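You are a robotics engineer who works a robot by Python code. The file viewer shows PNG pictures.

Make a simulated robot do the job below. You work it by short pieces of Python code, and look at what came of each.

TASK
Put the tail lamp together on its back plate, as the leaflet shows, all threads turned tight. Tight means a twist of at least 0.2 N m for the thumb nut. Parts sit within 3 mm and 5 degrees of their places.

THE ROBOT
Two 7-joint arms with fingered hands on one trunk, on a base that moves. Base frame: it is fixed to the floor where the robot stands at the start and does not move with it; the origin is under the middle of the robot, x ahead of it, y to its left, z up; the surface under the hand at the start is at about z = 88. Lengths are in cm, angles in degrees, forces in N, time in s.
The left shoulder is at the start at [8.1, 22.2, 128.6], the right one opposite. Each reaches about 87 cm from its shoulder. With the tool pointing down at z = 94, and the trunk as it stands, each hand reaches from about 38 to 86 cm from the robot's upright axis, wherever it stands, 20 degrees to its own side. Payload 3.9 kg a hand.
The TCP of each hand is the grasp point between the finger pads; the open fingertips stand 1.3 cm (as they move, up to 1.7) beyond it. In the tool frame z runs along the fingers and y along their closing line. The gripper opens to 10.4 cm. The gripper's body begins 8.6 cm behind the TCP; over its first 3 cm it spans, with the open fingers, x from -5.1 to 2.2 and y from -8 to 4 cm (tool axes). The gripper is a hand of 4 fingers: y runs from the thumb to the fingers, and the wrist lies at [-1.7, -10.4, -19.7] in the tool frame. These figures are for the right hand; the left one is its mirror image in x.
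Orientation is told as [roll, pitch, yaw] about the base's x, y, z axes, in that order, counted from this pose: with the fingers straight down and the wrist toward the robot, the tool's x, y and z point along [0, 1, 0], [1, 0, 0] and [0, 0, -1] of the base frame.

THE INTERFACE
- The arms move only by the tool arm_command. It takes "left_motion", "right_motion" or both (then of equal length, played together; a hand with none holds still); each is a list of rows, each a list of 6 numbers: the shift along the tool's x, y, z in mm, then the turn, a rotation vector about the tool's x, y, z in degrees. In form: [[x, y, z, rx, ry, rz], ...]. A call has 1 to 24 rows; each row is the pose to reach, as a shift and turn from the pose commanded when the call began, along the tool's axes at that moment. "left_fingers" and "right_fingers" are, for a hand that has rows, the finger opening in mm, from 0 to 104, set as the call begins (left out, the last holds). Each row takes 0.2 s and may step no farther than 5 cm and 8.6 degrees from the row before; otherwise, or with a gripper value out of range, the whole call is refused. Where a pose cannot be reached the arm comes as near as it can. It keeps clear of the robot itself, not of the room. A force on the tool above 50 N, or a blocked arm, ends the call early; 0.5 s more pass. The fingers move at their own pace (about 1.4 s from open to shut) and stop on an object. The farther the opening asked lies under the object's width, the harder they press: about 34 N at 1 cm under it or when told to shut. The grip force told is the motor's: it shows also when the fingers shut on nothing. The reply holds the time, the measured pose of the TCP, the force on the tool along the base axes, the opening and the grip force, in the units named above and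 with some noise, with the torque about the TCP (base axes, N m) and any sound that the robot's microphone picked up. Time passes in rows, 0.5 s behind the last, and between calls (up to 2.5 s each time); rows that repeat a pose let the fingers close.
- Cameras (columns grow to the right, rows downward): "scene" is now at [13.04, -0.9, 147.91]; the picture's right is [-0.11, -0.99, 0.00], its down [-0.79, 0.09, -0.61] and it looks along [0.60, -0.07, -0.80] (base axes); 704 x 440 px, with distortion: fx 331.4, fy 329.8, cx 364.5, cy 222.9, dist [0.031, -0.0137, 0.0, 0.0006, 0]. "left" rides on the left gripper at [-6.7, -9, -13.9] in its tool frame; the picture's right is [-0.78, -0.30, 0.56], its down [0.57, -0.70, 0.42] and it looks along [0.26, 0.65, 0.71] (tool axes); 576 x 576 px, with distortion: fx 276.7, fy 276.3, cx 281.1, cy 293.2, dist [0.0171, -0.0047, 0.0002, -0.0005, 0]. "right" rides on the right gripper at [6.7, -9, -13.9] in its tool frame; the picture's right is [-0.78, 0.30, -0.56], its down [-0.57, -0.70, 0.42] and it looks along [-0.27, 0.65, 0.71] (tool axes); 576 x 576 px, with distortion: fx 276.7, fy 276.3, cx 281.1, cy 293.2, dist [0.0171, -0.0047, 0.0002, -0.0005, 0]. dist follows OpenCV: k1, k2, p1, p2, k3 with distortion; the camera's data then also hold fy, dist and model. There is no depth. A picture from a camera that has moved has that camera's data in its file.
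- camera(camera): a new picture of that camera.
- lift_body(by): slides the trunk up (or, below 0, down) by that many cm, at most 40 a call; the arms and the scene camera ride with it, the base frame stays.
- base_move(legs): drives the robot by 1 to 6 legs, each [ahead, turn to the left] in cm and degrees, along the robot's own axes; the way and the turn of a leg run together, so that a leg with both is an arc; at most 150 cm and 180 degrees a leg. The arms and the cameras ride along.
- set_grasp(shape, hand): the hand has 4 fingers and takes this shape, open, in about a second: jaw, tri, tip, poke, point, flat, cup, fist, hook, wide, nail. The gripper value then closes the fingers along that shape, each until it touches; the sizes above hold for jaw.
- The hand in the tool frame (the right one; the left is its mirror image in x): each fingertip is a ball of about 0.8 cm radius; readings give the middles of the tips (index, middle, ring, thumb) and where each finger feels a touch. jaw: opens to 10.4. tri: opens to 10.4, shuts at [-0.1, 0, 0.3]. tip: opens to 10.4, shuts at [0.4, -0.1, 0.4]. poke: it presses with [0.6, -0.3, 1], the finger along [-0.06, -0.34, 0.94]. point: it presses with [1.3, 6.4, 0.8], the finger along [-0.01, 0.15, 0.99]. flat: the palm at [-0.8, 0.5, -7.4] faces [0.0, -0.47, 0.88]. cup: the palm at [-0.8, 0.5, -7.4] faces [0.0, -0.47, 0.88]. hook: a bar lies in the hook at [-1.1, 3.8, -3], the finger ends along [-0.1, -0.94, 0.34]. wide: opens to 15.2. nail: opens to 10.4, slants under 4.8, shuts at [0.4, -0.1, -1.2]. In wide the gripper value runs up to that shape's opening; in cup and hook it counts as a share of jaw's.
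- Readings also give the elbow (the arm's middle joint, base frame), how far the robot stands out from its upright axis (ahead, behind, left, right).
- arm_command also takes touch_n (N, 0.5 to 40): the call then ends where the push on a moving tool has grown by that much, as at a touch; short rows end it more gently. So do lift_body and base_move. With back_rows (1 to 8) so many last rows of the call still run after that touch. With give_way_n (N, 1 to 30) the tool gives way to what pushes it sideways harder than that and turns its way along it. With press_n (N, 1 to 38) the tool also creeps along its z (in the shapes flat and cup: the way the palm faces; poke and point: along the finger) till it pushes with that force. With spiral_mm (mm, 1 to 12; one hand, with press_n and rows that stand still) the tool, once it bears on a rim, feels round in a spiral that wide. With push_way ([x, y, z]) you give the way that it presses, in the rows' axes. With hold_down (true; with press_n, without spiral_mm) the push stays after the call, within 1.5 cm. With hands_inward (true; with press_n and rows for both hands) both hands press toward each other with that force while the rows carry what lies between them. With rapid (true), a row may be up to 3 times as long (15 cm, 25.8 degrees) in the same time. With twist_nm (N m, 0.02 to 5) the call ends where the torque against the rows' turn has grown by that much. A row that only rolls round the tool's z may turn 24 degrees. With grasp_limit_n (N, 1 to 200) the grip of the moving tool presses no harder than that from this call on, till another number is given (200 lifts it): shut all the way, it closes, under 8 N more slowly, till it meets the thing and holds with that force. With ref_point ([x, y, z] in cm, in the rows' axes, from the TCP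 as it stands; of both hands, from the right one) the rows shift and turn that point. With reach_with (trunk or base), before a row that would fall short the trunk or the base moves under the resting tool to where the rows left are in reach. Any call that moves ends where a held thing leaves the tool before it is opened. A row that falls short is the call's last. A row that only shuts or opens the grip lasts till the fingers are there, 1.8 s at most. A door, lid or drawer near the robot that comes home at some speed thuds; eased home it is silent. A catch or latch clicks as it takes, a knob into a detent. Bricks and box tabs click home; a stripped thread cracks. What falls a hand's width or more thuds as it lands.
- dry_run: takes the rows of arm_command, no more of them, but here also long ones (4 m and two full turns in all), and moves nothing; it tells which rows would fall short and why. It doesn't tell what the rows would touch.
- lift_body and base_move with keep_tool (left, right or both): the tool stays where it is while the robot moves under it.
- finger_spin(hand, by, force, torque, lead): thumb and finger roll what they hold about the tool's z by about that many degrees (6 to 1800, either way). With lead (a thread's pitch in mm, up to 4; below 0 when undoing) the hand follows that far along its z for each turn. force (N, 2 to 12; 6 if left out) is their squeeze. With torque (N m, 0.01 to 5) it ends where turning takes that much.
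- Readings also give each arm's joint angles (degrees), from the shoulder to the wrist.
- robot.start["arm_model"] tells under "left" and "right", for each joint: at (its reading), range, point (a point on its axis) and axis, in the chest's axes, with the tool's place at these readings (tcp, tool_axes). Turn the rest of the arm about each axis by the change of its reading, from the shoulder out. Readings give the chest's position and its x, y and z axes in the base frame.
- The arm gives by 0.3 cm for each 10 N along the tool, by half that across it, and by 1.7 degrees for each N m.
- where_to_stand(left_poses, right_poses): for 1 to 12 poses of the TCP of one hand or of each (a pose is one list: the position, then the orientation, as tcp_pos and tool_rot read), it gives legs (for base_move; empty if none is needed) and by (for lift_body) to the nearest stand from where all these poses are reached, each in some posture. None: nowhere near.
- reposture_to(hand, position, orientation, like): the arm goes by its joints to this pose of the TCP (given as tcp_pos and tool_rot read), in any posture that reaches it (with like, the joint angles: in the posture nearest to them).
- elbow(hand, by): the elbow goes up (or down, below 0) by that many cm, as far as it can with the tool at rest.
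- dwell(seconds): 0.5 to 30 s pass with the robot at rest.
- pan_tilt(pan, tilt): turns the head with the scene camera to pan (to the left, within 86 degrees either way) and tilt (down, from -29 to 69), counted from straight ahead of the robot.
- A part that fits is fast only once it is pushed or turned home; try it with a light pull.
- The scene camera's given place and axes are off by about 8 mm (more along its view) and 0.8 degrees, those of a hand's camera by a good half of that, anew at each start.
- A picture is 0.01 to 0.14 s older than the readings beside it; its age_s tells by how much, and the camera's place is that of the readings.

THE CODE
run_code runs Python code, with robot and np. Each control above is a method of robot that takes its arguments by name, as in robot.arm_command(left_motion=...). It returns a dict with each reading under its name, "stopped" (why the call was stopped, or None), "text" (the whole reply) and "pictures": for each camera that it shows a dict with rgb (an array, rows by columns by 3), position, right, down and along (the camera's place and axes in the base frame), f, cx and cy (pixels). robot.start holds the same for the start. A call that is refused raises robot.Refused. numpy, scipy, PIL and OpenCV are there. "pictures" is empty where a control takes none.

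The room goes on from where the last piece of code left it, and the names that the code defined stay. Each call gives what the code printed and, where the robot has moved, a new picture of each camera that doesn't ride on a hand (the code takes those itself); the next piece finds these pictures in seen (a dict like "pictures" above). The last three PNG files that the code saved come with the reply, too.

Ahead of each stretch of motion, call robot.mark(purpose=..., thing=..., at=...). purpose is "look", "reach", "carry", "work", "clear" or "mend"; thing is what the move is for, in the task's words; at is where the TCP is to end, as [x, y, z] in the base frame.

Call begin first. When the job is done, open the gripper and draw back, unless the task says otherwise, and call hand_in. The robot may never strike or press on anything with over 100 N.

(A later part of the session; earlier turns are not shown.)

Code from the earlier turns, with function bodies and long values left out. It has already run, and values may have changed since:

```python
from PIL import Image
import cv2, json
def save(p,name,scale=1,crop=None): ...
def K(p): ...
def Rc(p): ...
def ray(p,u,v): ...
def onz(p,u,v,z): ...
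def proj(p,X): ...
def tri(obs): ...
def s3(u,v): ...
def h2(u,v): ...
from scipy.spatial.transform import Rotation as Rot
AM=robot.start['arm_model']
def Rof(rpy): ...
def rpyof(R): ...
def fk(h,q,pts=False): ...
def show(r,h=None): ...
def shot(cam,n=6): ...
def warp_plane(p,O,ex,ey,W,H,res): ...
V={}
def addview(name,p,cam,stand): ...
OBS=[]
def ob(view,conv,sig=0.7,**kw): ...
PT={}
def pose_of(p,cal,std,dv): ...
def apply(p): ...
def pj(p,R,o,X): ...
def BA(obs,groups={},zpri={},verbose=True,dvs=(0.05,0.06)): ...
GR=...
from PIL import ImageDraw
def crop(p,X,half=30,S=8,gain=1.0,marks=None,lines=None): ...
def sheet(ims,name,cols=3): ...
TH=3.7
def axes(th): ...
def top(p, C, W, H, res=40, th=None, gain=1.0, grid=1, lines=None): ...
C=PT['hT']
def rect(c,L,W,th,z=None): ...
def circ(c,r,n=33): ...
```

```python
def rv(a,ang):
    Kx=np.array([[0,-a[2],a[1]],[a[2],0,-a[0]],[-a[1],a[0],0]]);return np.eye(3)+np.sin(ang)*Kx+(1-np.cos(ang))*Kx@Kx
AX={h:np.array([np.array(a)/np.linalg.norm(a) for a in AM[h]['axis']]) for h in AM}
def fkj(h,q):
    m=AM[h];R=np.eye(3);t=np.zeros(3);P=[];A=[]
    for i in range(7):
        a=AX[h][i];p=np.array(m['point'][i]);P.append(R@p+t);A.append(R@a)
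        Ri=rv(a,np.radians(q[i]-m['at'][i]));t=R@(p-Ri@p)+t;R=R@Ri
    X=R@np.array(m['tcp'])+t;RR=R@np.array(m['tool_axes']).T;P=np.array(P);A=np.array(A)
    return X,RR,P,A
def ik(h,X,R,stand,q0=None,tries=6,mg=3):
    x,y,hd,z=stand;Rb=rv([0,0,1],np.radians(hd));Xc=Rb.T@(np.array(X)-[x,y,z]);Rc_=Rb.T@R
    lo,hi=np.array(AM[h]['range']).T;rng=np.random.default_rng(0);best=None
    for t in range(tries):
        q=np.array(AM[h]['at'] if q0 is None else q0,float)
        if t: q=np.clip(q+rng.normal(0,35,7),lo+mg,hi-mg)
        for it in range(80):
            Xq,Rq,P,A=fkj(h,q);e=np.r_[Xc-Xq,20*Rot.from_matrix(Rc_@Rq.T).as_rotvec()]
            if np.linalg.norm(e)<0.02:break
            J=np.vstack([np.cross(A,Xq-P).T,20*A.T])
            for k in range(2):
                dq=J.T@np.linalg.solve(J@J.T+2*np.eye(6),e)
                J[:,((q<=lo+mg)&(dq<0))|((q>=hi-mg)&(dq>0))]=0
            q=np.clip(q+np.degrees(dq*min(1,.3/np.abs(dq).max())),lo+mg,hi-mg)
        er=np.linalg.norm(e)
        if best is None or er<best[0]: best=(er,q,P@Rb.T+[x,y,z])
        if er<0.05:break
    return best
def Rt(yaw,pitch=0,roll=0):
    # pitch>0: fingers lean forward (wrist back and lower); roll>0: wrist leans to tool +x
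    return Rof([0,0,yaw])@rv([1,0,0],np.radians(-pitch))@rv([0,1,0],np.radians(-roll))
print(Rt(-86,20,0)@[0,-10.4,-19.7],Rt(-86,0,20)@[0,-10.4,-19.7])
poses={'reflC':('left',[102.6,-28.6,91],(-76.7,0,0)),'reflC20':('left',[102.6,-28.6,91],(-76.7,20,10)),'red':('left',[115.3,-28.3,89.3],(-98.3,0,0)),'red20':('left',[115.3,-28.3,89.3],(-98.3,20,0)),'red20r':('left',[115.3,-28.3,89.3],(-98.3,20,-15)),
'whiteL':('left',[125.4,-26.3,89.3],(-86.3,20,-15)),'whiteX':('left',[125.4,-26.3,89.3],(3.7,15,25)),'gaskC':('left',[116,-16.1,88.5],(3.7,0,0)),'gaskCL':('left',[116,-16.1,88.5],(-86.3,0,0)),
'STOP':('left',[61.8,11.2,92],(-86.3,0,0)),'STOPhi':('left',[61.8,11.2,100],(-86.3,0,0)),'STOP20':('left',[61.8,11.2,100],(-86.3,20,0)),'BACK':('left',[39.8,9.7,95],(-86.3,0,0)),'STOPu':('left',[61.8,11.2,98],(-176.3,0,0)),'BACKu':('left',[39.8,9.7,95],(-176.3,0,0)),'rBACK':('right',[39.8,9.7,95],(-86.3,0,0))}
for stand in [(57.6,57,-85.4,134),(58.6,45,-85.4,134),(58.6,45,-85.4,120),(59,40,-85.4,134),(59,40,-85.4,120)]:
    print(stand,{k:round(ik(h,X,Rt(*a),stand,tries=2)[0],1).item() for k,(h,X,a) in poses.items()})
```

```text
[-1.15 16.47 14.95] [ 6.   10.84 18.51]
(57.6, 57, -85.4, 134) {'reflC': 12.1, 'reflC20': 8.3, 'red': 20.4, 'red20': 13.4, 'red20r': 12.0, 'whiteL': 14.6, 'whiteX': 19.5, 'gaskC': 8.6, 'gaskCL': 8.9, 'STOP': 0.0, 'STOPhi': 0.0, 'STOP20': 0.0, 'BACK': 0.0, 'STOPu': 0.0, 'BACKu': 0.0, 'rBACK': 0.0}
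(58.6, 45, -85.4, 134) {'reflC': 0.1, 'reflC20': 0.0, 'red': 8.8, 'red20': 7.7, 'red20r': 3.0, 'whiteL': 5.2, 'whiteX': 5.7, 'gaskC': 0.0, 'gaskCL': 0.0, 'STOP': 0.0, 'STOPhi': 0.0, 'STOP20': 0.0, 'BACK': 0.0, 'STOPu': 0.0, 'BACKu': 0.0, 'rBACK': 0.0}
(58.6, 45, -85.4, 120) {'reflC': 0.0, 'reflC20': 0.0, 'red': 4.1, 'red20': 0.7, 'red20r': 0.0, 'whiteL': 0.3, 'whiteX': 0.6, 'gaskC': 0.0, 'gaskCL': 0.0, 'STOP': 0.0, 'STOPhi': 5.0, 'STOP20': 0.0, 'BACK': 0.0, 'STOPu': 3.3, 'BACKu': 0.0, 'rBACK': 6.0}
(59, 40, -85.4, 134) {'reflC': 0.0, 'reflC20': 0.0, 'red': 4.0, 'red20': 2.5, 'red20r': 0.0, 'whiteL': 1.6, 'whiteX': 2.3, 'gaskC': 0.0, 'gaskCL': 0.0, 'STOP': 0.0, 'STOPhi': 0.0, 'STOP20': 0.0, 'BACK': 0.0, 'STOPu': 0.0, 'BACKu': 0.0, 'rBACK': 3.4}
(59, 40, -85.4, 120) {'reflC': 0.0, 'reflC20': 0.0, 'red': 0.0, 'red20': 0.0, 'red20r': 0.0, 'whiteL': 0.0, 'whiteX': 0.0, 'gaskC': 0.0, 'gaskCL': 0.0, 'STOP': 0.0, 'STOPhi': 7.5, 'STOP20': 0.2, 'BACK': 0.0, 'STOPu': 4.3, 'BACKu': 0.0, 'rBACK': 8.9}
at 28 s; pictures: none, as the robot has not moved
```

```python
from scipy.spatial.transform import Slerp
LAST={'r':robot.camera(camera='scene')}
def upd(r):
    LAST['r']=r;return r
def cur(h):
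    r=LAST['r'];return np.array(r[h+'_tcp_pos'],float),Rof(r[h+'_tool_rot'])
def dense(X0,R0_,wps,blend=4.0):
    # wps: list of (X,R); corners are rounded; returns dense poses and a cost (in rows) along the way
    Xs=[np.array(X0,float)]+[np.array(w[0],float) for w in wps];Rs=[R0_]+[w[1] for w in wps]
    rvs=[np.zeros(3)];Rm=Rs[len(Rs)//2]
    P=[np.r_[X,np.degrees(Rot.from_matrix(Rm.T@R).as_rotvec())] for X,R in zip(Xs,Rs)]
    pts=[P[0]]
    for i in range(1,len(P)-1):
        b=wps[i-1][2] if len(wps[i-1])>2 else blend
        la=max(np.linalg.norm((P[i]-P[i-1])[:3]),1e-6);lb=max(np.linalg.norm((P[i+1]-P[i])[:3]),1e-6)
        A=P[i]+(P[i-1]-P[i])*min(.5 if i>1 else .8,b/la);B=P[i]+(P[i+1]-P[i])*min(.5 if i<len(P)-2 else .8,b/lb)
        l=pts[-1];pts+=[l+(A-l)*t for t in np.linspace(0,1,30)[1:]]
        pts+=[(1-t)**2*A+2*t*(1-t)*P[i]+t*t*B for t in np.linspace(0,1,20)[1:]]
    l=pts[-1];pts+=[l+(P[-1]-l)*t for t in np.linspace(0,1,30)[1:]]
    return np.array(pts),Rm
def plan(h,wps,v=4.2,w=7.8,n=None,blend=4.0,start=None):
    X0,R0_=start or cur(h);pts,Rm=dense(X0,R0_,wps,blend)
    d=np.diff(pts,axis=0);c=np.r_[0,np.cumsum(np.maximum(np.linalg.norm(d[:,:3],axis=1)/v,np.linalg.norm(d[:,3:],axis=1)/w)+1e-9)]
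    def prof(n):
        k=np.arange(1,n+1);s=np.minimum(1,np.minimum(k/2.5,(n+1-k)/3.0));return s
    if n is None:
        n=1
        while prof(n).sum()<c[-1]: n+=1
    s=np.cumsum(prof(n));s=s/s[-1]*c[-1]
    Q=np.stack([np.interp(s,c,pts[:,k]) for k in range(6)],1)
    return [(q[:3],Rm@Rot.from_rotvec(np.radians(q[3:])).as_matrix()) for q in Q]
def rows_of(poses,X0,R0_):
    return [np.r_[10*R0_.T@(X-X0),np.degrees(Rot.from_matrix(R0_.T@R).as_rotvec())].round(3).tolist() for X,R in poses]
def go(left=None,right=None,lf=None,rf=None,v=4.2,w=7.8,dry=False,quiet=False,blend=4.0,**kw):
    W={h:x for h,x in (('left',left),('right',right)) if x is not None}
    n=max(len(plan(h,x,v,w,blend=blend)) for h,x in W.items())
    PL={h:plan(h,x,v,w,n,blend) for h,x in W.items()};base={h:cur(h) for h in W}
    if dry:
        idx=np.unique(np.linspace(0,n-1,min(n,24)).round().astype(int))
        d=robot.dry_run(**{h+'_motion':rows_of([PL[h][i] for i in idx],*base[h]) for h in W});print(n,'rows:',d['text'][-700:]);return d
    k=int(np.ceil(n/24));cuts=np.linspace(0,n,k+1).round().astype(int)
    for a,b in zip(cuts[:-1],cuts[1:]):
        args={h+'_motion':rows_of(PL[h][a:b],*base[h]) for h in W}
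        if a==0:
            if lf is not None: args['left_fingers']=lf
            if rf is not None: args['right_fingers']=rf
        r=upd(robot.arm_command(**args,**kw))
        for h in W: base[h]=PL[h][b-1]
        if r['stopped']: break
    if not quiet: show(r,list(W)[0] if len(W)==1 else None)
    return r
def grip(h,mm,n=1,**kw):
    r=upd(robot.arm_command(**{h+'_motion':[[0]*6]*n,h+'_fingers':mm},**kw));show(r,h);print('tips',np.array(r[h+'_fingertips']).tolist());return r
STAND=[5]
def look(name,cam,n=4):
    p=addview(name,shot(cam,n),cam,STAND[0]);p['tcp']={h:cur(h) for h in ('left','right')};p['rd']={k:v for k,v in LAST['r'].items() if k!='pictures'};apply(p);return p
robot.mark(purpose='reach',thing='white socket',at=[91.2,13.5,90.2])
r=upd(robot.set_grasp(shape='tri',hand='left'));show(r,'left');print(r['left_fingertips'])
d=go(left=[([91.2,13.5,97],Rt(-105))],right=[([20,-2,107],Rt(-25))],dry=True)
```

```text
{'clock': 29.2, 'stopped': None, 'robot x, y, heading': [57.64, 57.03, -85.4], 'chest position': [58.1, 56.81, 134.27]}
left pos [ 91.55   6.22 127.85] rot [  0.    0.  -85.5] F [ 0.2  0.  -0.4] T [ 0.02 -0.02  0.01] gap 10.38 grip 0.1 q [  32.7   41.5    4.1  126.2   43.  -115.    29.8]
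  > stops so far: 1
[[-1.13, 5.93, 0.36], [1.06, 5.99, 0.39], [2.99, -0.85, -4.75], [0.0, -6.04, 0.07]]
10 rows: every row is in reach
left fingertips at the last pose, as now bent (base frame): [[88.5, 8.2, 96.7], [90.7, 7.5, 96.6], [94.3, 13.5, 101.8], [92.8, 19.3, 97.0]]
right fingertips at the last pose, as now bent (base frame): [[25.9, -3.4, 106.7], [25.0, -5.6, 106.6], [24.0, -7.7, 107.0], [14.6, 0.5, 106.9]]
at 29 s; pictures: scene
```

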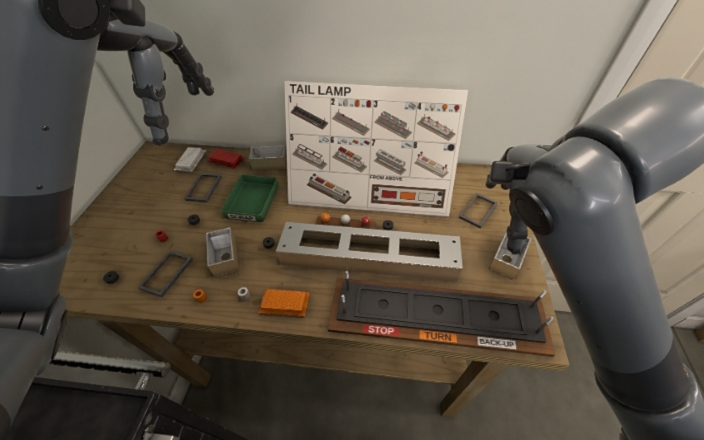

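```python
robot.mark(purpose='reach',thing='white socket',at=[91.2,13.5,90.2])
r=go(left=[([91.2,13.5,96],Rt(-100))],right=[([20,-2,107],Rt(-25))],lf=38)
print(r['left_elbow'],r['right_elbow'],r['left_fingertips'])
p=look('l1','left');q=look('r1','right');s=look('s1','scene')
save(p,'l.png',2);save(q,'r.png',2)
```

```text
{'clock': 31.7, 'stopped': None, 'robot x, y, heading': [57.64, 57.03, -85.4], 'chest position': [58.08, 56.81, 134.26]}
left pos [91.08 13.43 95.99] rot [   0.     0.4 -100. ] F [0.8 0.1 0.3] T [-0.01 -0.01  0.01] gap 3.71 grip 0.1 q [-15.6  39.5  -8.4 126.5  29.6 -63.1  10.4]
right pos [ 20.12  -1.96 107.09] rot [ -0.2  -0.2 -25.2] F [0.1 0.9 1.3] T [ 0.02 -0.02 -0.03] gap 10.37 grip 0.0 q [ 21.8  42.3  14.   86.7  71.8 -99.2 -56.4]
  > left joints allow a turn about the tool's z of: [210.0, -120.0]
  > right joints allow a turn about the tool's z of: [260.0, -130.0]
  > stops so far: 1
[98.4, 57.82, 111.81] [18.31, 33.39, 116.12] [[-0.89, 2.7, 0.39], [1.09, 2.63, 0.44], [3.01, -0.68, -5.39], [-0.04, -2.79, 0.29]]
at 32 s; pictures: scene, l.png, r.png
```

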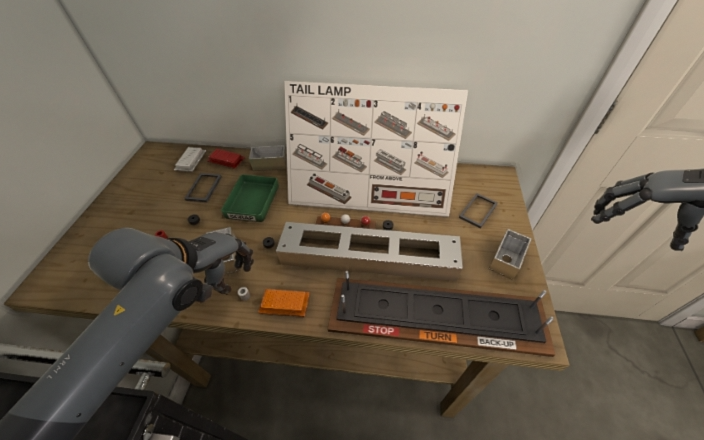

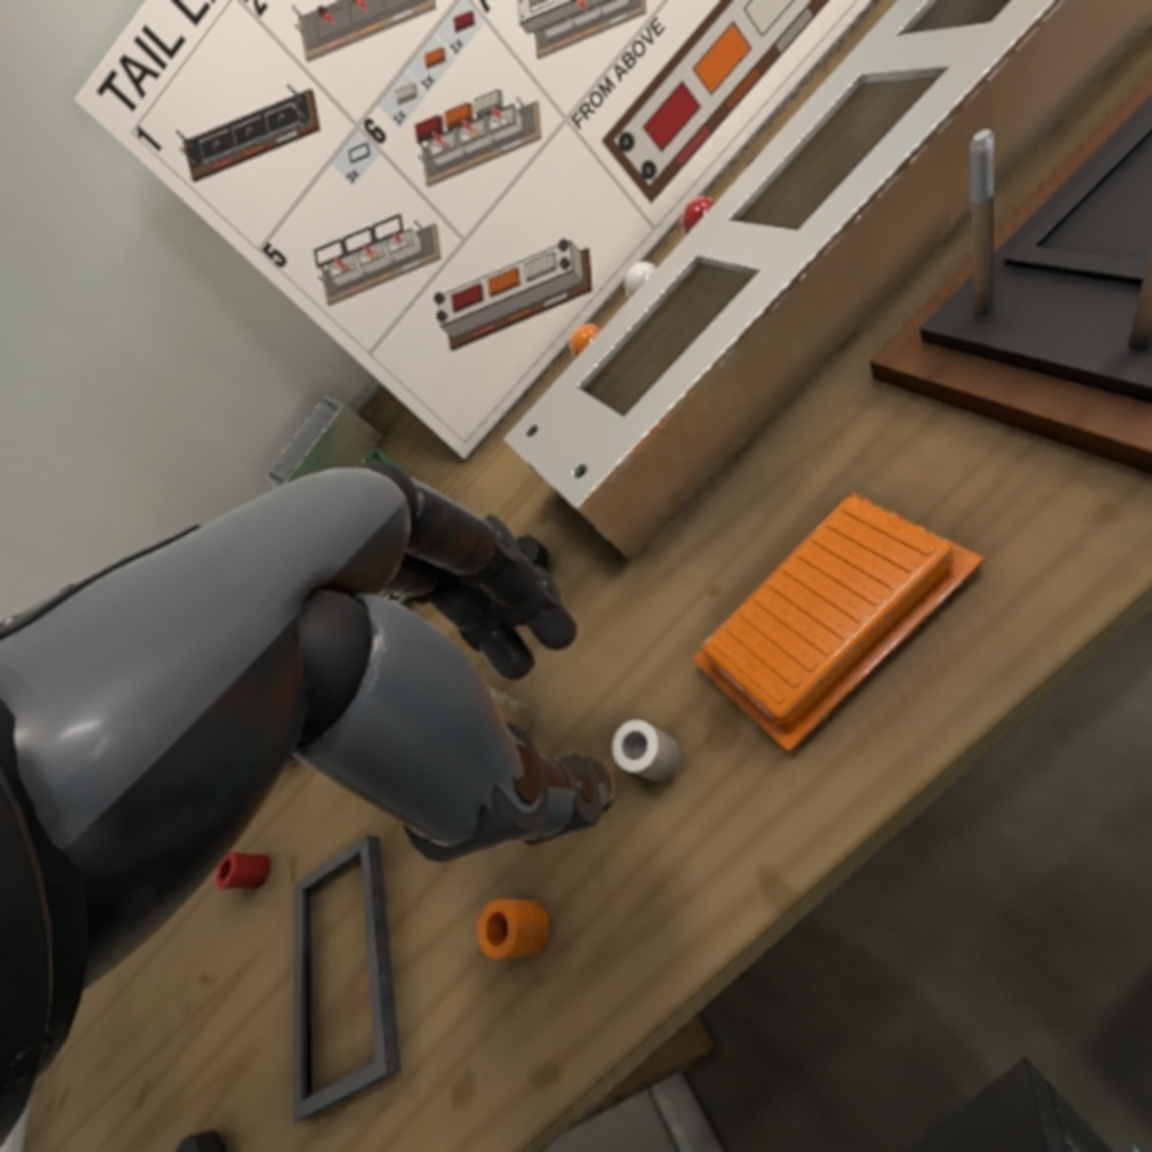

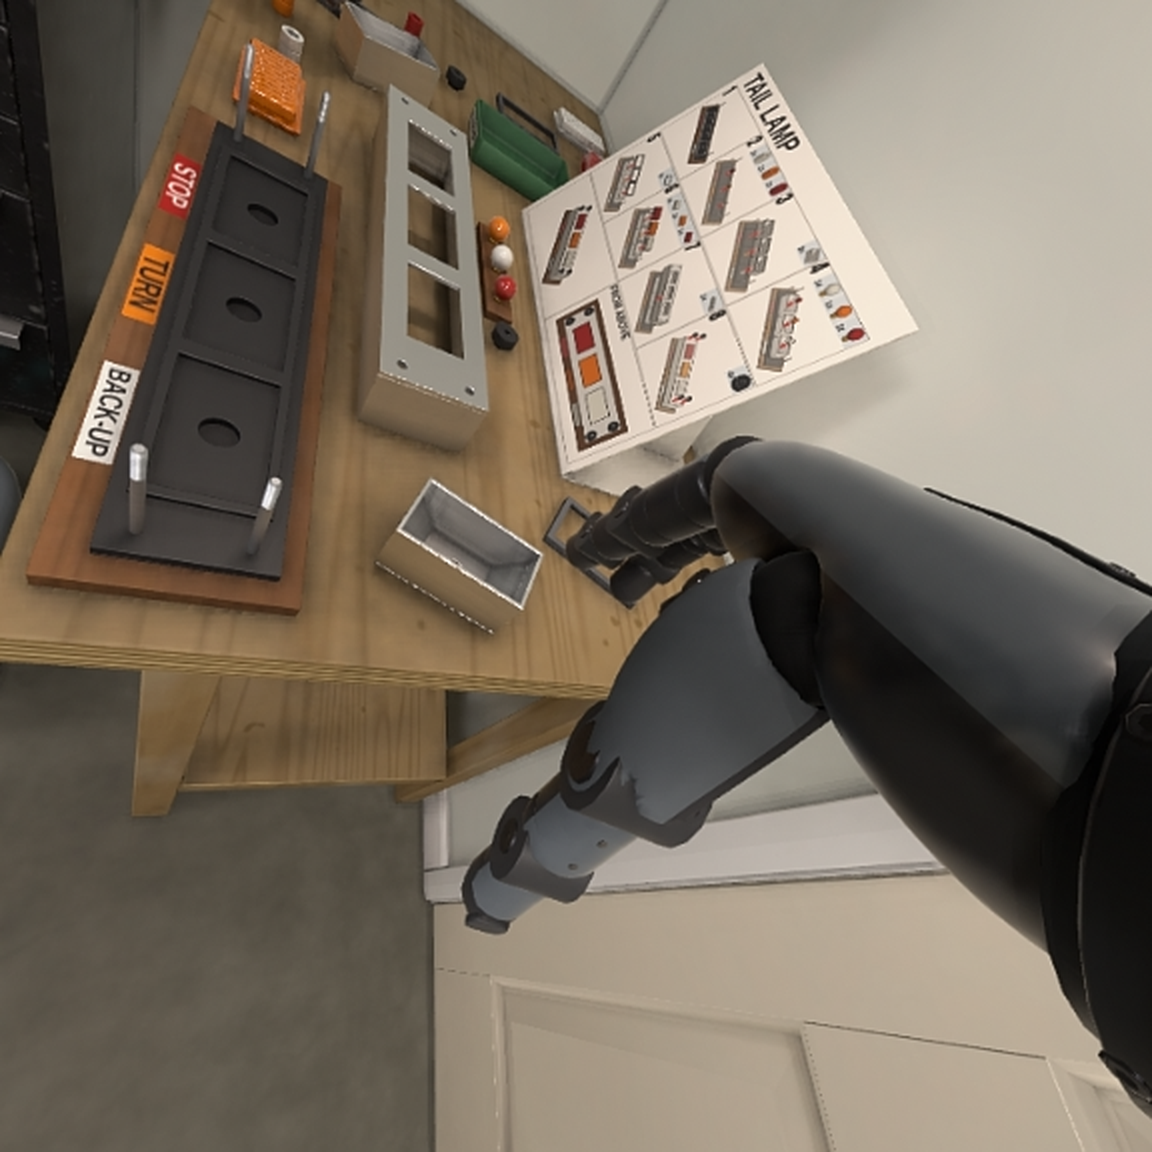

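```python
def shot(cam,n=6):
    P=[]
    for i in range(n):
        r=robot.camera(camera=cam);P.append(r['pictures'][cam])
    upd(r)
    p=dict(P[-1]); p['rgb']=np.mean([np.asarray(q['rgb'],float) for q in P],0)
    for k in ('position','right','down','along'): p[k]=np.mean([np.asarray(q[k],float) for q in P],0)
    p['cam']=cam
    return p
p=look('l1','left');q=look('r1','right');show(LAST['r'])
print(p['o0'],V['l1']['R0'].round(4).tolist())
ob('l1',h2,kW=(635,745),kO=(497,929),kR=(225,872),sLB=(984,136),cLF=(580,470),cLB=(532,430),brdLB=(871,363),lBL=(466,458),lTL=(75,99),lensRF=(984,560),lensLF=(790,750),lensLB=(694,659),gB1=(300,1117),gB2=(397,1070))
ob('pl5',lambda u,v:(u,v),lensRF=(558,454),lensLF=(485.5,483.7),lensLB=(456.7,443.3),lensRB=(521,412.5))
ob('pr',lambda u,v:(u,v),lensRF=(102,134),lensLB=(163,133.7),lensRB=(135,156))
ob('ps5',lambda u,v:(u,v),lensRF=(304.5,316),lensLF=(257.7,312.7),lensRB=(309.3,292))
ob('r1',h2,hS=(263,214),hT=(244,309),hB=(219,431),sLF=(249,48),sLB=(327,95),sRF=(138,450),sRB=(276,482),cLF=(404,99),cLB=(454,132),cRF=(402,363),cRB=(470,390),bO=(499,229),bW=(502,258),bR=(506,288),n3=(506,331),kW=(292,34),n2=(457,72),lBL=(522,210),lBR=(563,474),lTL=(763,64),lTR=(919,329),brdRF=(27,575),brdRB=(298,609),brdLF=(192,106),brdLB=(342,185),lensRB=(300,133),tFR=(601,110))
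ob('s1',lambda u,v:(u,v),tFL=(5,304))
OBS=[o for o in OBS if o[0]!='s1']+[('ps5','tFL',5,304,1.0)]
GR.update(lensRF='l',lensLF='l',lensLB='l',lensRB='l')
rw=BA(OBS,GR,{'t':(88,1)})
for n in ('kW','kO','kR','hS','hT','hB'): print(n,PT[n])
def tips(h,rd=None):
    rd=rd or LAST['r'];return np.array(rd[h+'_tcp_pos'])+np.array(rd[h+'_fingertips'])@Rof(rd[h+'_tool_rot']).T
def ball(p,c,r):
    d=c-p['position'];d/=np.linalg.norm(d);a=np.cross(d,[0,0,1.]);a/=np.linalg.norm(a);b=np.cross(d,a);t=np.linspace(0,2*np.pi,33)[:,None]
    return c+r*(np.cos(t)*a+np.sin(t)*b)
p=V['l1'];k=PT['kW']
crop(p,(295,350),60,9,1.6,lines=[ball(p,c,.8) for c in tips('left')]+[circ(k,1),circ(k,.55),circ([k[0],k[1],87.9],1)]).save('a.png')
```

```text
Traceback (most recent call last):
  File "code19", line 11, in <module>
    p=look('l1','left');q=look('r1','right');show(LAST['r'])
  File "code17", line 57, in look
    p=addview(name,shot(cam,n),cam,STAND[0]);p['tcp']={h:cur(h) for h in ('left','right')};p['rd']={k:v for k,v in LAST['r'].items() if k!='pictures'};apply(p);return p
                                                         ~~~^^^
  File "code17", line 7, in cur
    r=LAST['r'];return np.array(r[h+'_tcp_pos'],float),Rof(r[h+'_tool_rot'])
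                                ~^^^^^^^^^^^^^^
KeyError: 'left_tcp_pos'
at 32 s; pictures: none, as the robot has not moved
```

```python
print({k:v for k,v in LAST['r'].items() if k!='pictures'})
upd(r)
def shot(cam,n=6):
    P=[robot.camera(camera=cam)['pictures'][cam] for i in range(n)]
    p=dict(P[-1]); p['rgb']=np.mean([np.asarray(q['rgb'],float) for q in P],0)
    for k in ('position','right','down','along'): p[k]=np.mean([np.asarray(q[k],float) for q in P],0)
    p['cam']=cam; p['spread']=np.ptp([q['position'] for q in P],axis=0)
    return p
p=look('l1','left');q=look('r1','right')
for nm,h,rd in [('pl','left',robot.start),('l1','left',r),('pr','right',robot.start),('r1','right',r)]:
    Rr=Rof(rd[h+'_tool_rot']);print(nm,Rr.T@(V[nm]['o0']-rd[h+'_tcp_pos']),(Rr.T@V[nm]['R0']).T.round(4).tolist(),V[nm].get('spread'))
ob('l1',h2,kW=(635,745),kO=(497,929),kR=(225,872),sLB=(984,136),cLF=(580,470),cLB=(532,430),brdLB=(871,363),lBL=(466,458),lTL=(75,99),lensRF=(984,560),lensLF=(790,750),lensLB=(694,659))
idn=lambda u,v:(u,v)
ob('pl5',idn,lensRF=(558,454),lensLF=(485.5,483.7),lensLB=(456.7,443.3),lensRB=(521,412.5))
ob('pr',idn,lensRF=(102,134),lensLB=(163,133.7),lensRB=(135,156))
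ob('ps5',idn,lensRF=(304.5,316),lensLF=(257.7,312.7),lensRB=(309.3,292))
ob('r1',h2,hS=(263,214),hT=(244,309),hB=(219,431),sLF=(249,48),sLB=(327,95),sRF=(138,450),sRB=(276,482),cLF=(404,99),cLB=(454,132),cRF=(402,363),cRB=(470,390),bO=(499,229),bW=(502,258),bR=(506,288),n3=(506,331),kW=(292,34),n2=(457,72),lBL=(522,210),lBR=(563,474),lTL=(763,64),lTR=(919,329),brdRF=(27,575),brdRB=(298,609),brdLF=(192,106),brdLB=(342,185),lensRB=(300,133),tFR=(601,110))
OBS+=[('ps5','tFL',5,304,1.0)]
GR.update(lensRF='l',lensLF='l',lensLB='l',lensRB='l')
rw=BA(OBS,GR,{'t':(88,1)})
for n in ('kW','kO','kR','hS','hT','hB'): print(n,PT[n])
def tips(h,rd=None):
    rd=rd or LAST['r'];return np.array(rd[h+'_tcp_pos'])+np.array(rd[h+'_fingertips'])@Rof(rd[h+'_tool_rot']).T
def ball(p,c,r):
    d=c-p['position'];d/=np.linalg.norm(d);a=np.cross(d,[0,0,1.]);a/=np.linalg.norm(a);b=np.cross(d,a);t=np.linspace(0,2*np.pi,33)[:,None]
    return c+r*(np.cos(t)*a+np.sin(t)*b)
p=V['l1'];k=PT['kW']
crop(p,(295,350),60,9,1.6,lines=[ball(p,c,.8) for c in tips('left')]+[circ(k,1),circ(k,.55),circ([k[0],k[1],87.9],1)]).save('a.png')
```

```text
{'stopped': None, 'text': 'taken', 'taken': ''}
pl [ -6.63  -8.88 -14.07] [[-0.7759, -0.2972, 0.5565], [0.5733, -0.7002, 0.4255], [0.2632, 0.6492, 0.7137]] None
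l1 [ -6.74  -8.92 -13.95] [[-0.776, -0.2946, 0.5577], [0.5721, -0.7011, 0.4256], [0.2656, 0.6493, 0.7126]] [0. 0. 0.]
pr [  6.66  -8.89 -14.07] [[-0.7748, 0.2959, -0.5587], [-0.5733, -0.7012, 0.4238], [-0.2664, 0.6487, 0.7129]] None
r1 [  6.62  -8.98 -13.93] [[-0.7759, 0.2955, -0.5573], [-0.5721, -0.7018, 0.4244], [-0.2657, 0.6482, 0.7136]] [0. 0. 0.]
scene [ 0.49 -0.3   1.99 -0.46  0.03  0.43] +- [0.12 0.16 0.19 0.09 0.09 0.08]
left [ 0.31 -0.3  -0.54 -0.33  0.   -0.33] +- [0.14 0.13 0.19 0.1  0.1  0.09]
right [ 0.03  0.31 -0.31  0.2  -0.32  0.25] +- [0.15 0.11 0.17 0.08 0.1  0.08]
stands {0: array([ 0.07,  0.08, -0.01]), 1: array([ 0.18,  0.09, -0.04])} planes {'b': (np.float64(90.39), np.float64(0.24)), 'c': (np.float64(93.46), np.float64(0.23)), 'd': (np.float64(89.08), np.float64(0.23)), 'h': (np.float64(90.03), np.float64(0.23)), 'k': (np.float64(90.22), np.float64(0.24)), 'l': (np.float64(88.66), np.float64(0.23)), 'n': (np.float64(89.6), np.float64(0.24)), 's': (np.float64(96.64), np.float64(0.22)), 't': (np.float64(87.86), np.float64(0.26))}
l1 12 med err 0.23 dv [-0.   -0.    0.02  0.01  0.   -0.  ] bad []
pl 18 med err 0.45 dv [ 0.02  0.   -0.01 -0.03  0.   -0.03] bad []
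pl5 18 med err 0.27 dv [-0.01 -0.01 -0.02  0.01 -0.    0.01] bad []
pr 25 med err 0.30 dv [-0.02  0.01  0.01 -0.03 -0.04  0.02] bad []
pr3 11 med err 0.32 dv [ 0.   -0.01  0.01  0.02 -0.01 -0.  ] bad []
pr5 15 med err 0.36 dv [ 0.    0.02 -0.01 -0.03  0.02  0.02] bad []
ps 30 med err 0.32 dv [-0.   -0.01 -0.01  0.02  0.02  0.03] bad []
ps1 12 med err 0.72 dv [ 0.01 -0.    0.01 -0.   -0.01 -0.01] bad ['brdLF']
ps3 11 med err 0.70 dv [ 0.01  0.01  0.01 -0.02  0.02  0.02] bad []
ps5 34 med err 0.48 dv [-0.02 -0.01 -0.   -0.   -0.03 -0.03] bad []
r1 27 med err 0.42 dv [ 0.01 -0.   -0.01  0.05  0.01 -0.02] bad ['tFR']
kW [91.08 13.66 90.22]
kO [99.93 15.69 90.22]
kR [116.72   2.55  90.22]
hS [61.75 11.32 90.03]
hT [50.8  10.63 90.03]
hB [39.84  9.93 90.03]
at 32 s; pictures: a.png
```

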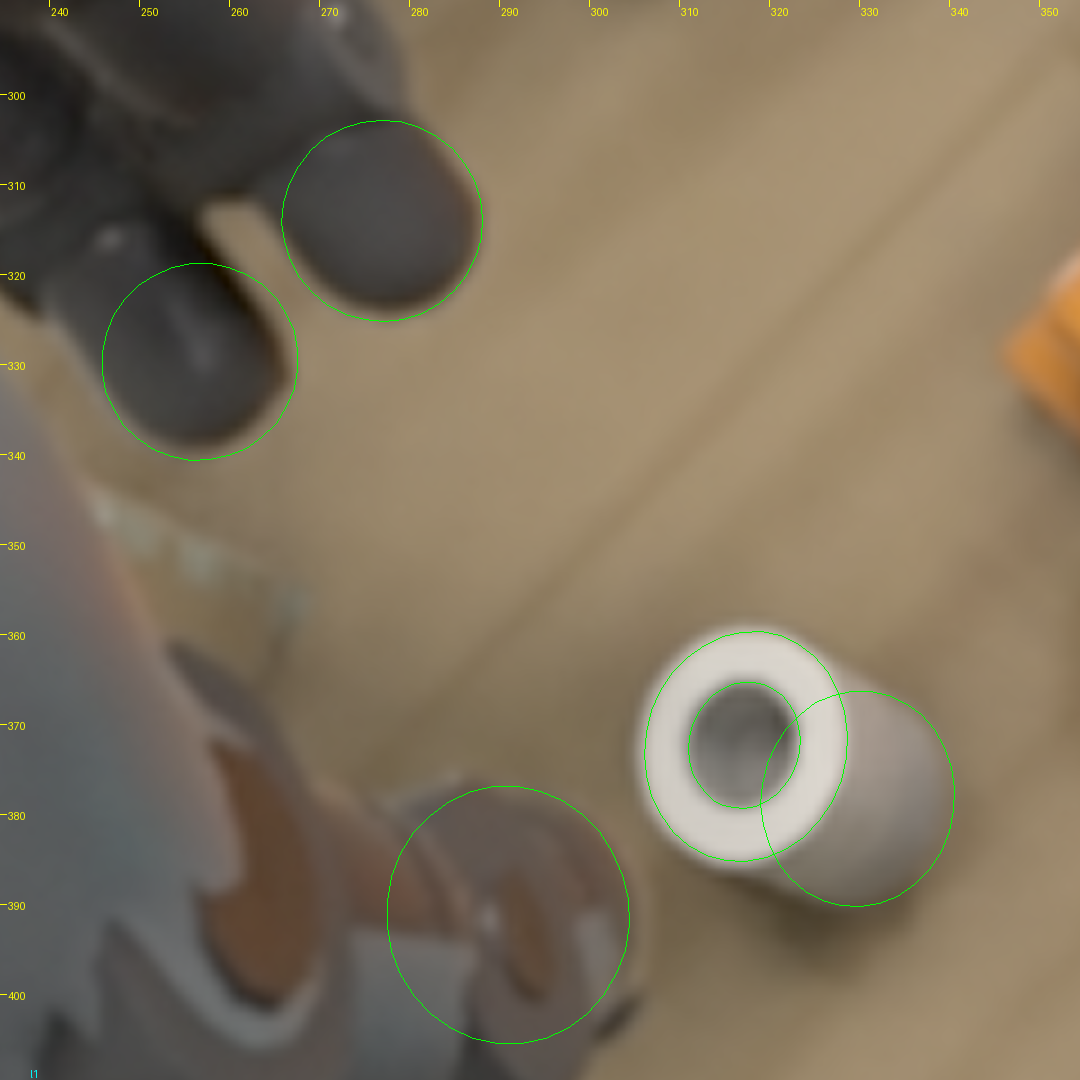

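```python
R=Rt(-100);T=np.array([*PT['kW'][:2],90.12])-R@[0.08,0.12,0]
r=go(left=[(T,R)],v=2.5)
r=grip('left',0,grasp_limit_n=10)
print(r['text'])
p=look('l2','left');k=PT['kW']
crop(p,(285,350),50,10,1.6,lines=[ball(p,c,.8) for c in tips('left')[:2]]+[circ(k,1),circ(k,.55),circ([k[0],k[1],88],1)]).save('a.png')
```

```text
{'clock': 33.1, 'stopped': None, 'robot x, y, heading': [57.64, 57.03, -85.4], 'chest position': [58.07, 56.81, 134.26]}
left pos [91.06 13.9  90.21] rot [  0.2  -0.2 -99.9] F [ 0.  -0.6  0. ] T [ 0.02  0.   -0.03] gap 3.71 grip 0.0 q [-17.2  36.4 -12.3 119.1  25.4 -54.4   8.1]
  > left joints allow a turn about the tool's z of: [210.0, -100.0]
  > stops so far: 1
{'clock': 34.6, 'stopped': None, 'robot x, y, heading': [57.64, 57.03, -85.4], 'chest position': [58.08, 56.8, 134.26]}
left pos [91.04 13.89 90.24] rot [  0.2  -0.2 -99.9] F [-0.5  0.3 -0.7] T [ 0.01  0.01 -0.04] gap 1.25 grip 10.2 q [-17.2  36.4 -12.3 119.1  25.4 -54.4   8.1]
  > left_mean force: [-0.11, 0.06, 0.17]
  > left_touch: [[-0.42, 1.0, 0.46], [0.61, 0.97, 0.4], -, [0.1, -0.72, 0.25]]
  > right_mean force: [-0.15, 0.11, 0.09]
  > left joints allow a turn about the tool's z of: [210.0, -100.0]
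  > stops so far: 1
tips [[-0.79, 1.44, 0.34], [1.13, 1.35, 0.44], [2.98, -0.76, -5.57], [0.04, -1.3, 0.22]]
clock: 34.6
left_tcp_pos: [91.04, 13.89, 90.24]
left_tool_rot: [0.2, -0.2, -99.9]
left_wrist_force: [-0.5, 0.3, -0.7]
left_mean force: [-0.11, 0.06, 0.17]
left_ft_torque: [0.01, 0.01, -0.04]
left_finger_gap: 1.25
left_gripper_force: 10.2
left_shape: tri
left_fingertips: [[-0.79, 1.44, 0.34], [1.13, 1.35, 0.44], [2.98, -0.76, -5.57], [0.04, -1.3, 0.22]]
left_touch: [[-0.42, 1.0, 0.46], [0.61, 0.97, 0.4], -, [0.1, -0.72, 0.25]]
left_joint angles: [-17.2, 36.4, -12.3, 119.1, 25.4, -54.4, 8.1]
left_elbow: [96.41, 58.99, 111.43]
right_tcp_pos: [20.14, -1.96, 107.07]
right_tool_rot: [-0.3, -0.2, -25.2]
right_wrist_force: [0.2, -1.7, 1.5]
right_mean force: [-0.15, 0.11, 0.09]
right_ft_torque: [0.0, -0.06, -0.02]
right_finger_gap: 10.37
right_gripper_force: 0.0
right_shape: jaw
right_fingertips: [[1.17, 5.92, 0.33], [-1.13, 6.0, 0.45], [-3.51, 5.96, 0.03], [0.09, -5.99, 0.17]]
right_joint angles: [21.7, 42.3, 14.0, 86.8, 71.7, -99.1, -56.3]
right_elbow: [18.31, 33.39, 116.12]
left joints allow a turn about the tool's z of: [210.0, -100.0]
trunk travel left (down, up): [-79.6, 14.4]
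robot x, y, heading: [57.64, 57.03, -85.4]
stands out: [63.0, 23.5, 46.4, 57.1]
chest position: [58.08, 56.8, 134.26]
chest axes: [[0.0782, -0.9969, -0.0002], [0.9969, 0.0782, 0.0], [0.0, -0.0002, 1.0]]
head pan, tilt: [5.9, 49.9]
stops so far: 1
at 35 s; pictures: scene, a.png
```

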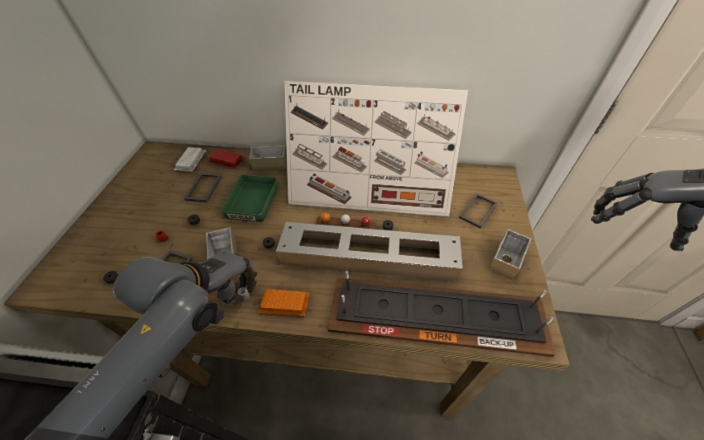

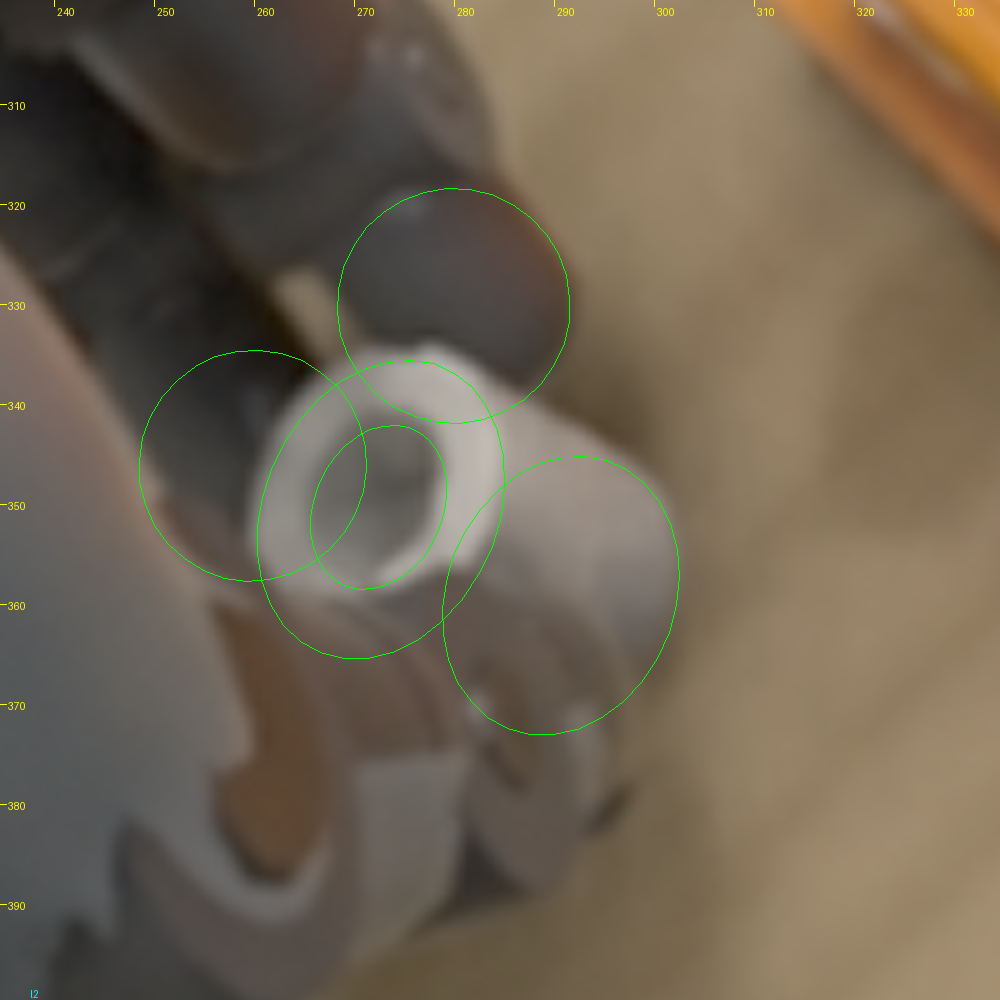

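```python
import re,ast
def touches(h,rd=None):
    rd=rd or LAST['r'];t=rd.get(h+'_touch')
    if isinstance(t,str): t=ast.literal_eval(re.sub(r'-(?=[,\]])','None',t))
    return t
print(repr(LAST['r'].get('left_touch')))
X,R=cur('left');held=R.T@(np.array([*PT['kW'][:2],88.0])-X);print('socket bottom in tool',held)
Rp=Rt(-110);hov=np.array([*PT['hB'][:2],91.2])-Rp@held
robot.mark(purpose='carry',thing='white socket',at=(hov-[0,0,1.8]).round(1).tolist())
r=go(left=[(X+[0,0,12],R,6),(np.array([hov[0]+1,hov[1],102]),Rp,6),(hov,Rp)])
p=look('l3','left');q=look('r3','right');X,R=cur('left');b=X+R@held;print(b,PT['hB'])
L=[circ(b,1),circ(b+[0,0,2.25],1),circ(PT['hB'],1.08)]
sheet([crop(p,b,45,8,1.6,lines=L),crop(q,b,30,12,1.6,lines=L)],'a.png');save(p,'l.png',2)
```

```text
[[-0.42, 1.0, 0.46], [0.61, 0.97, 0.4], None, [0.1, -0.72, 0.25]]
socket bottom in tool [0.07 0.21 2.24]
{'clock': 38.7, 'stopped': None, 'robot x, y, heading': [57.64, 57.03, -85.4], 'chest position': [57.92, 56.81, 134.2]}
left pos [39.8  10.22 93.58] rot [  -0.4   -0.3 -110.1] F [ 0.3 -0.6 -0.1] T [0.02 0.   0.03] gap 1.25 grip 9.9 q [ 39.5   0.4 -74.6  83.6   4.  -72.3  65.2]
  > left_touch: [[-0.5, 0.99, 0.33], [0.68, 0.93, 0.32], -, [-0.13, -0.74, 0.35]]
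  > left joints allow a turn about the tool's z of: [120.0, -20.0]
  > stops so far: 1
[39.77  9.99 91.34] [39.84  9.93 90.03]
at 39 s; pictures: scene, a.png, l.png
```

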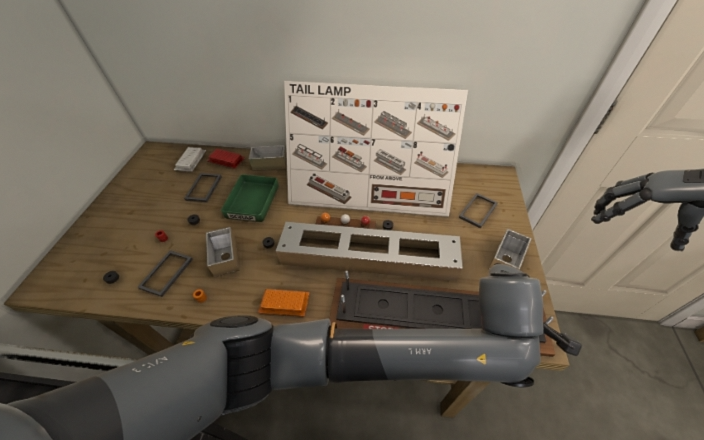

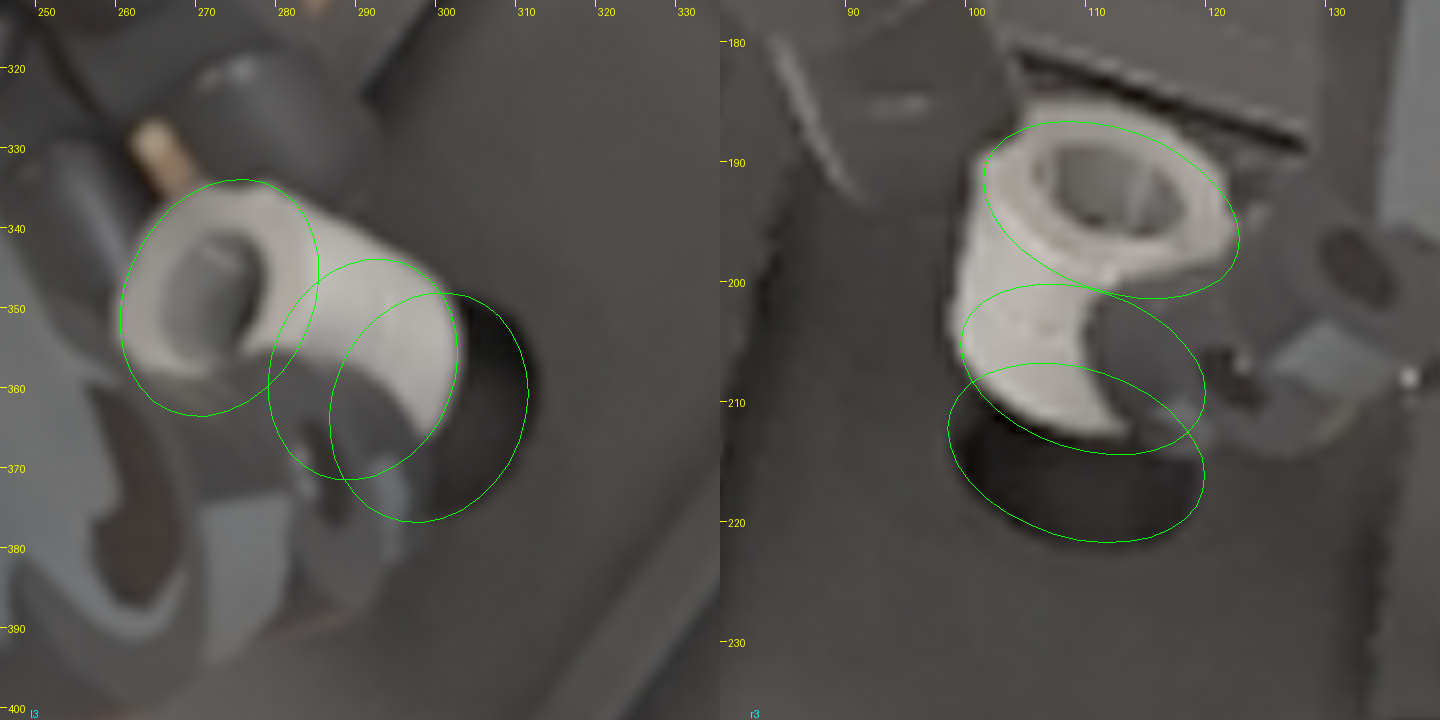

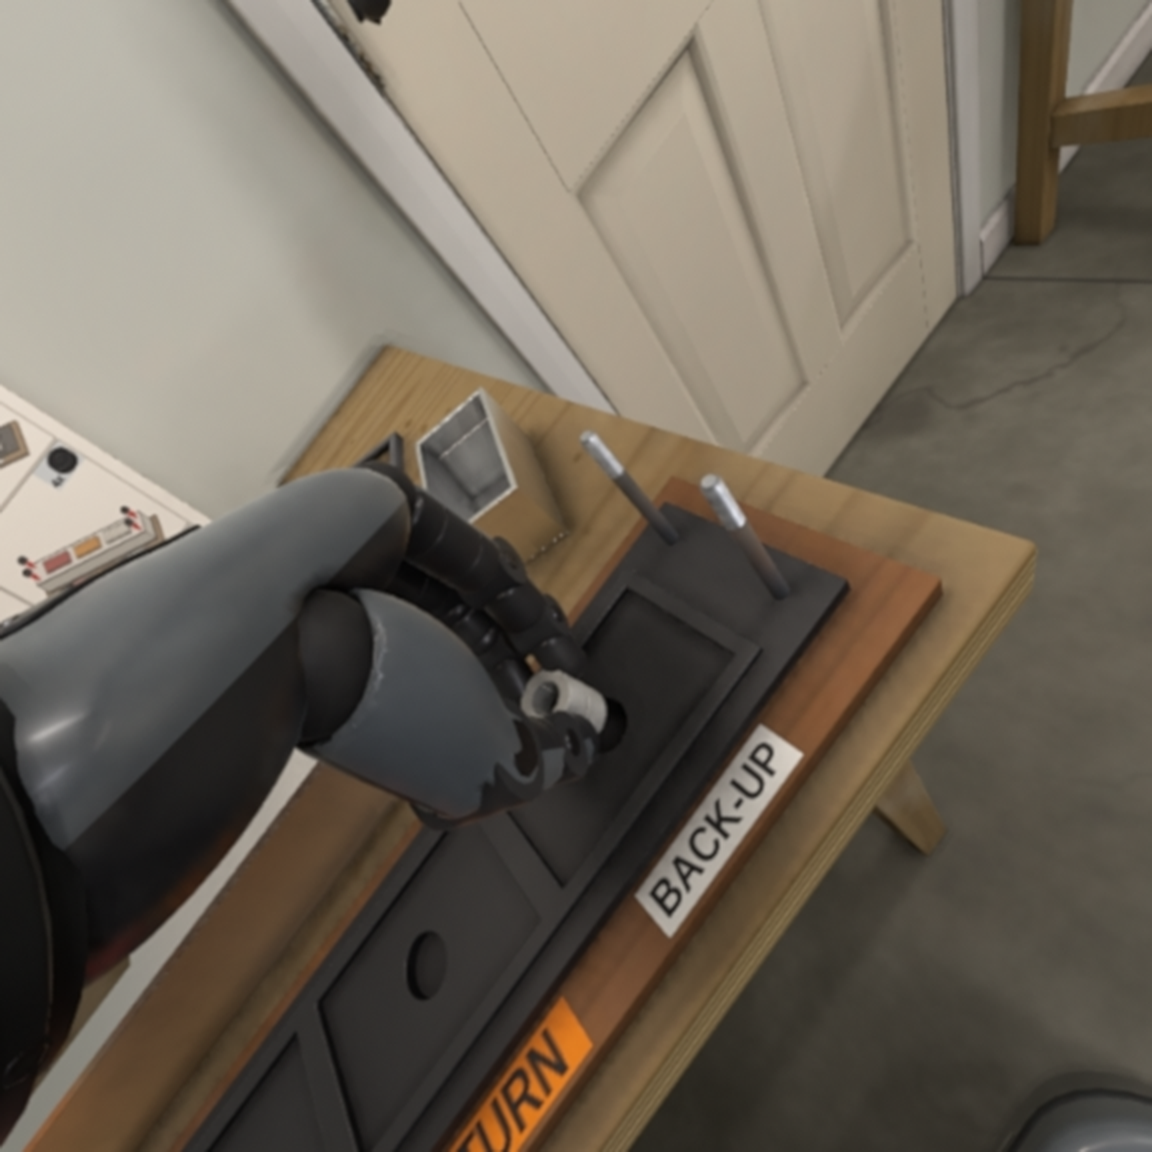

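```python
def rel(h,D,n=None,step=0.3,**kw):
    X,R=cur(h);D=np.array(D,float).reshape(-1,3);rows=[];a=np.zeros(3)
    for d in D:
        m=max(1,int(np.ceil(np.linalg.norm(d-a)/step)))
        rows+=[np.r_[10*R.T@(a+(d-a)*(i+1)/m),0,0,0].round(3).tolist() for i in range(m)];a=d
    r=upd(robot.arm_command(**{h+'_motion':rows},**kw));show(r,h);return r
r=rel('left',[[0,-0.08,-0.6],[0,-0.08,-2.4]],step=0.3,touch_n=3)
X,R=cur('left');b=X+R@held;print(b)
p=look('l4','left');q=look('r4','right')
L=[circ(b,1),circ(b+[0,0,2.25],1),circ(PT['hB'],1.08)]
sheet([crop(p,b,45,8,1.6,lines=L),crop(q,b,30,12,1.6,lines=L)],'a.png')
```

```text
{'clock': 40.9, 'stopped': "stopped in row 8 (left hand): the force on the tool changed by as much as was asked; the commanded pose now lies on the row's line, as far along as the tool got", 'robot x, y, heading': [57.64, 57.03, -85.4], 'chest position': [57.95, 56.81, 134.19]}
left pos [39.98 10.11 92.15] rot [  -0.4   -0.4 -110.3] F [-0.6 -0.2  0.3] T [-0.01  0.   -0.01] gap 1.07 grip 9.9 q [ 38.7   0.1 -75.3  81.2   3.1 -69.9  65.7]
  > left_touch: [[-0.5, 1.03, 0.4], [0.67, 0.99, 0.43], -, [0.13, -0.64, 0.25]]
  > left joints allow a turn about the tool's z of: [110.0, -20.0]
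  > stops so far: 1
  > stopped in row 8 (left hand): the force on the tool changed by as much as was asked; the commanded pose now lies on the row's line, as far along as the tool got
[39.95  9.88 89.91]
at 41 s; pictures: scene, a.png
```

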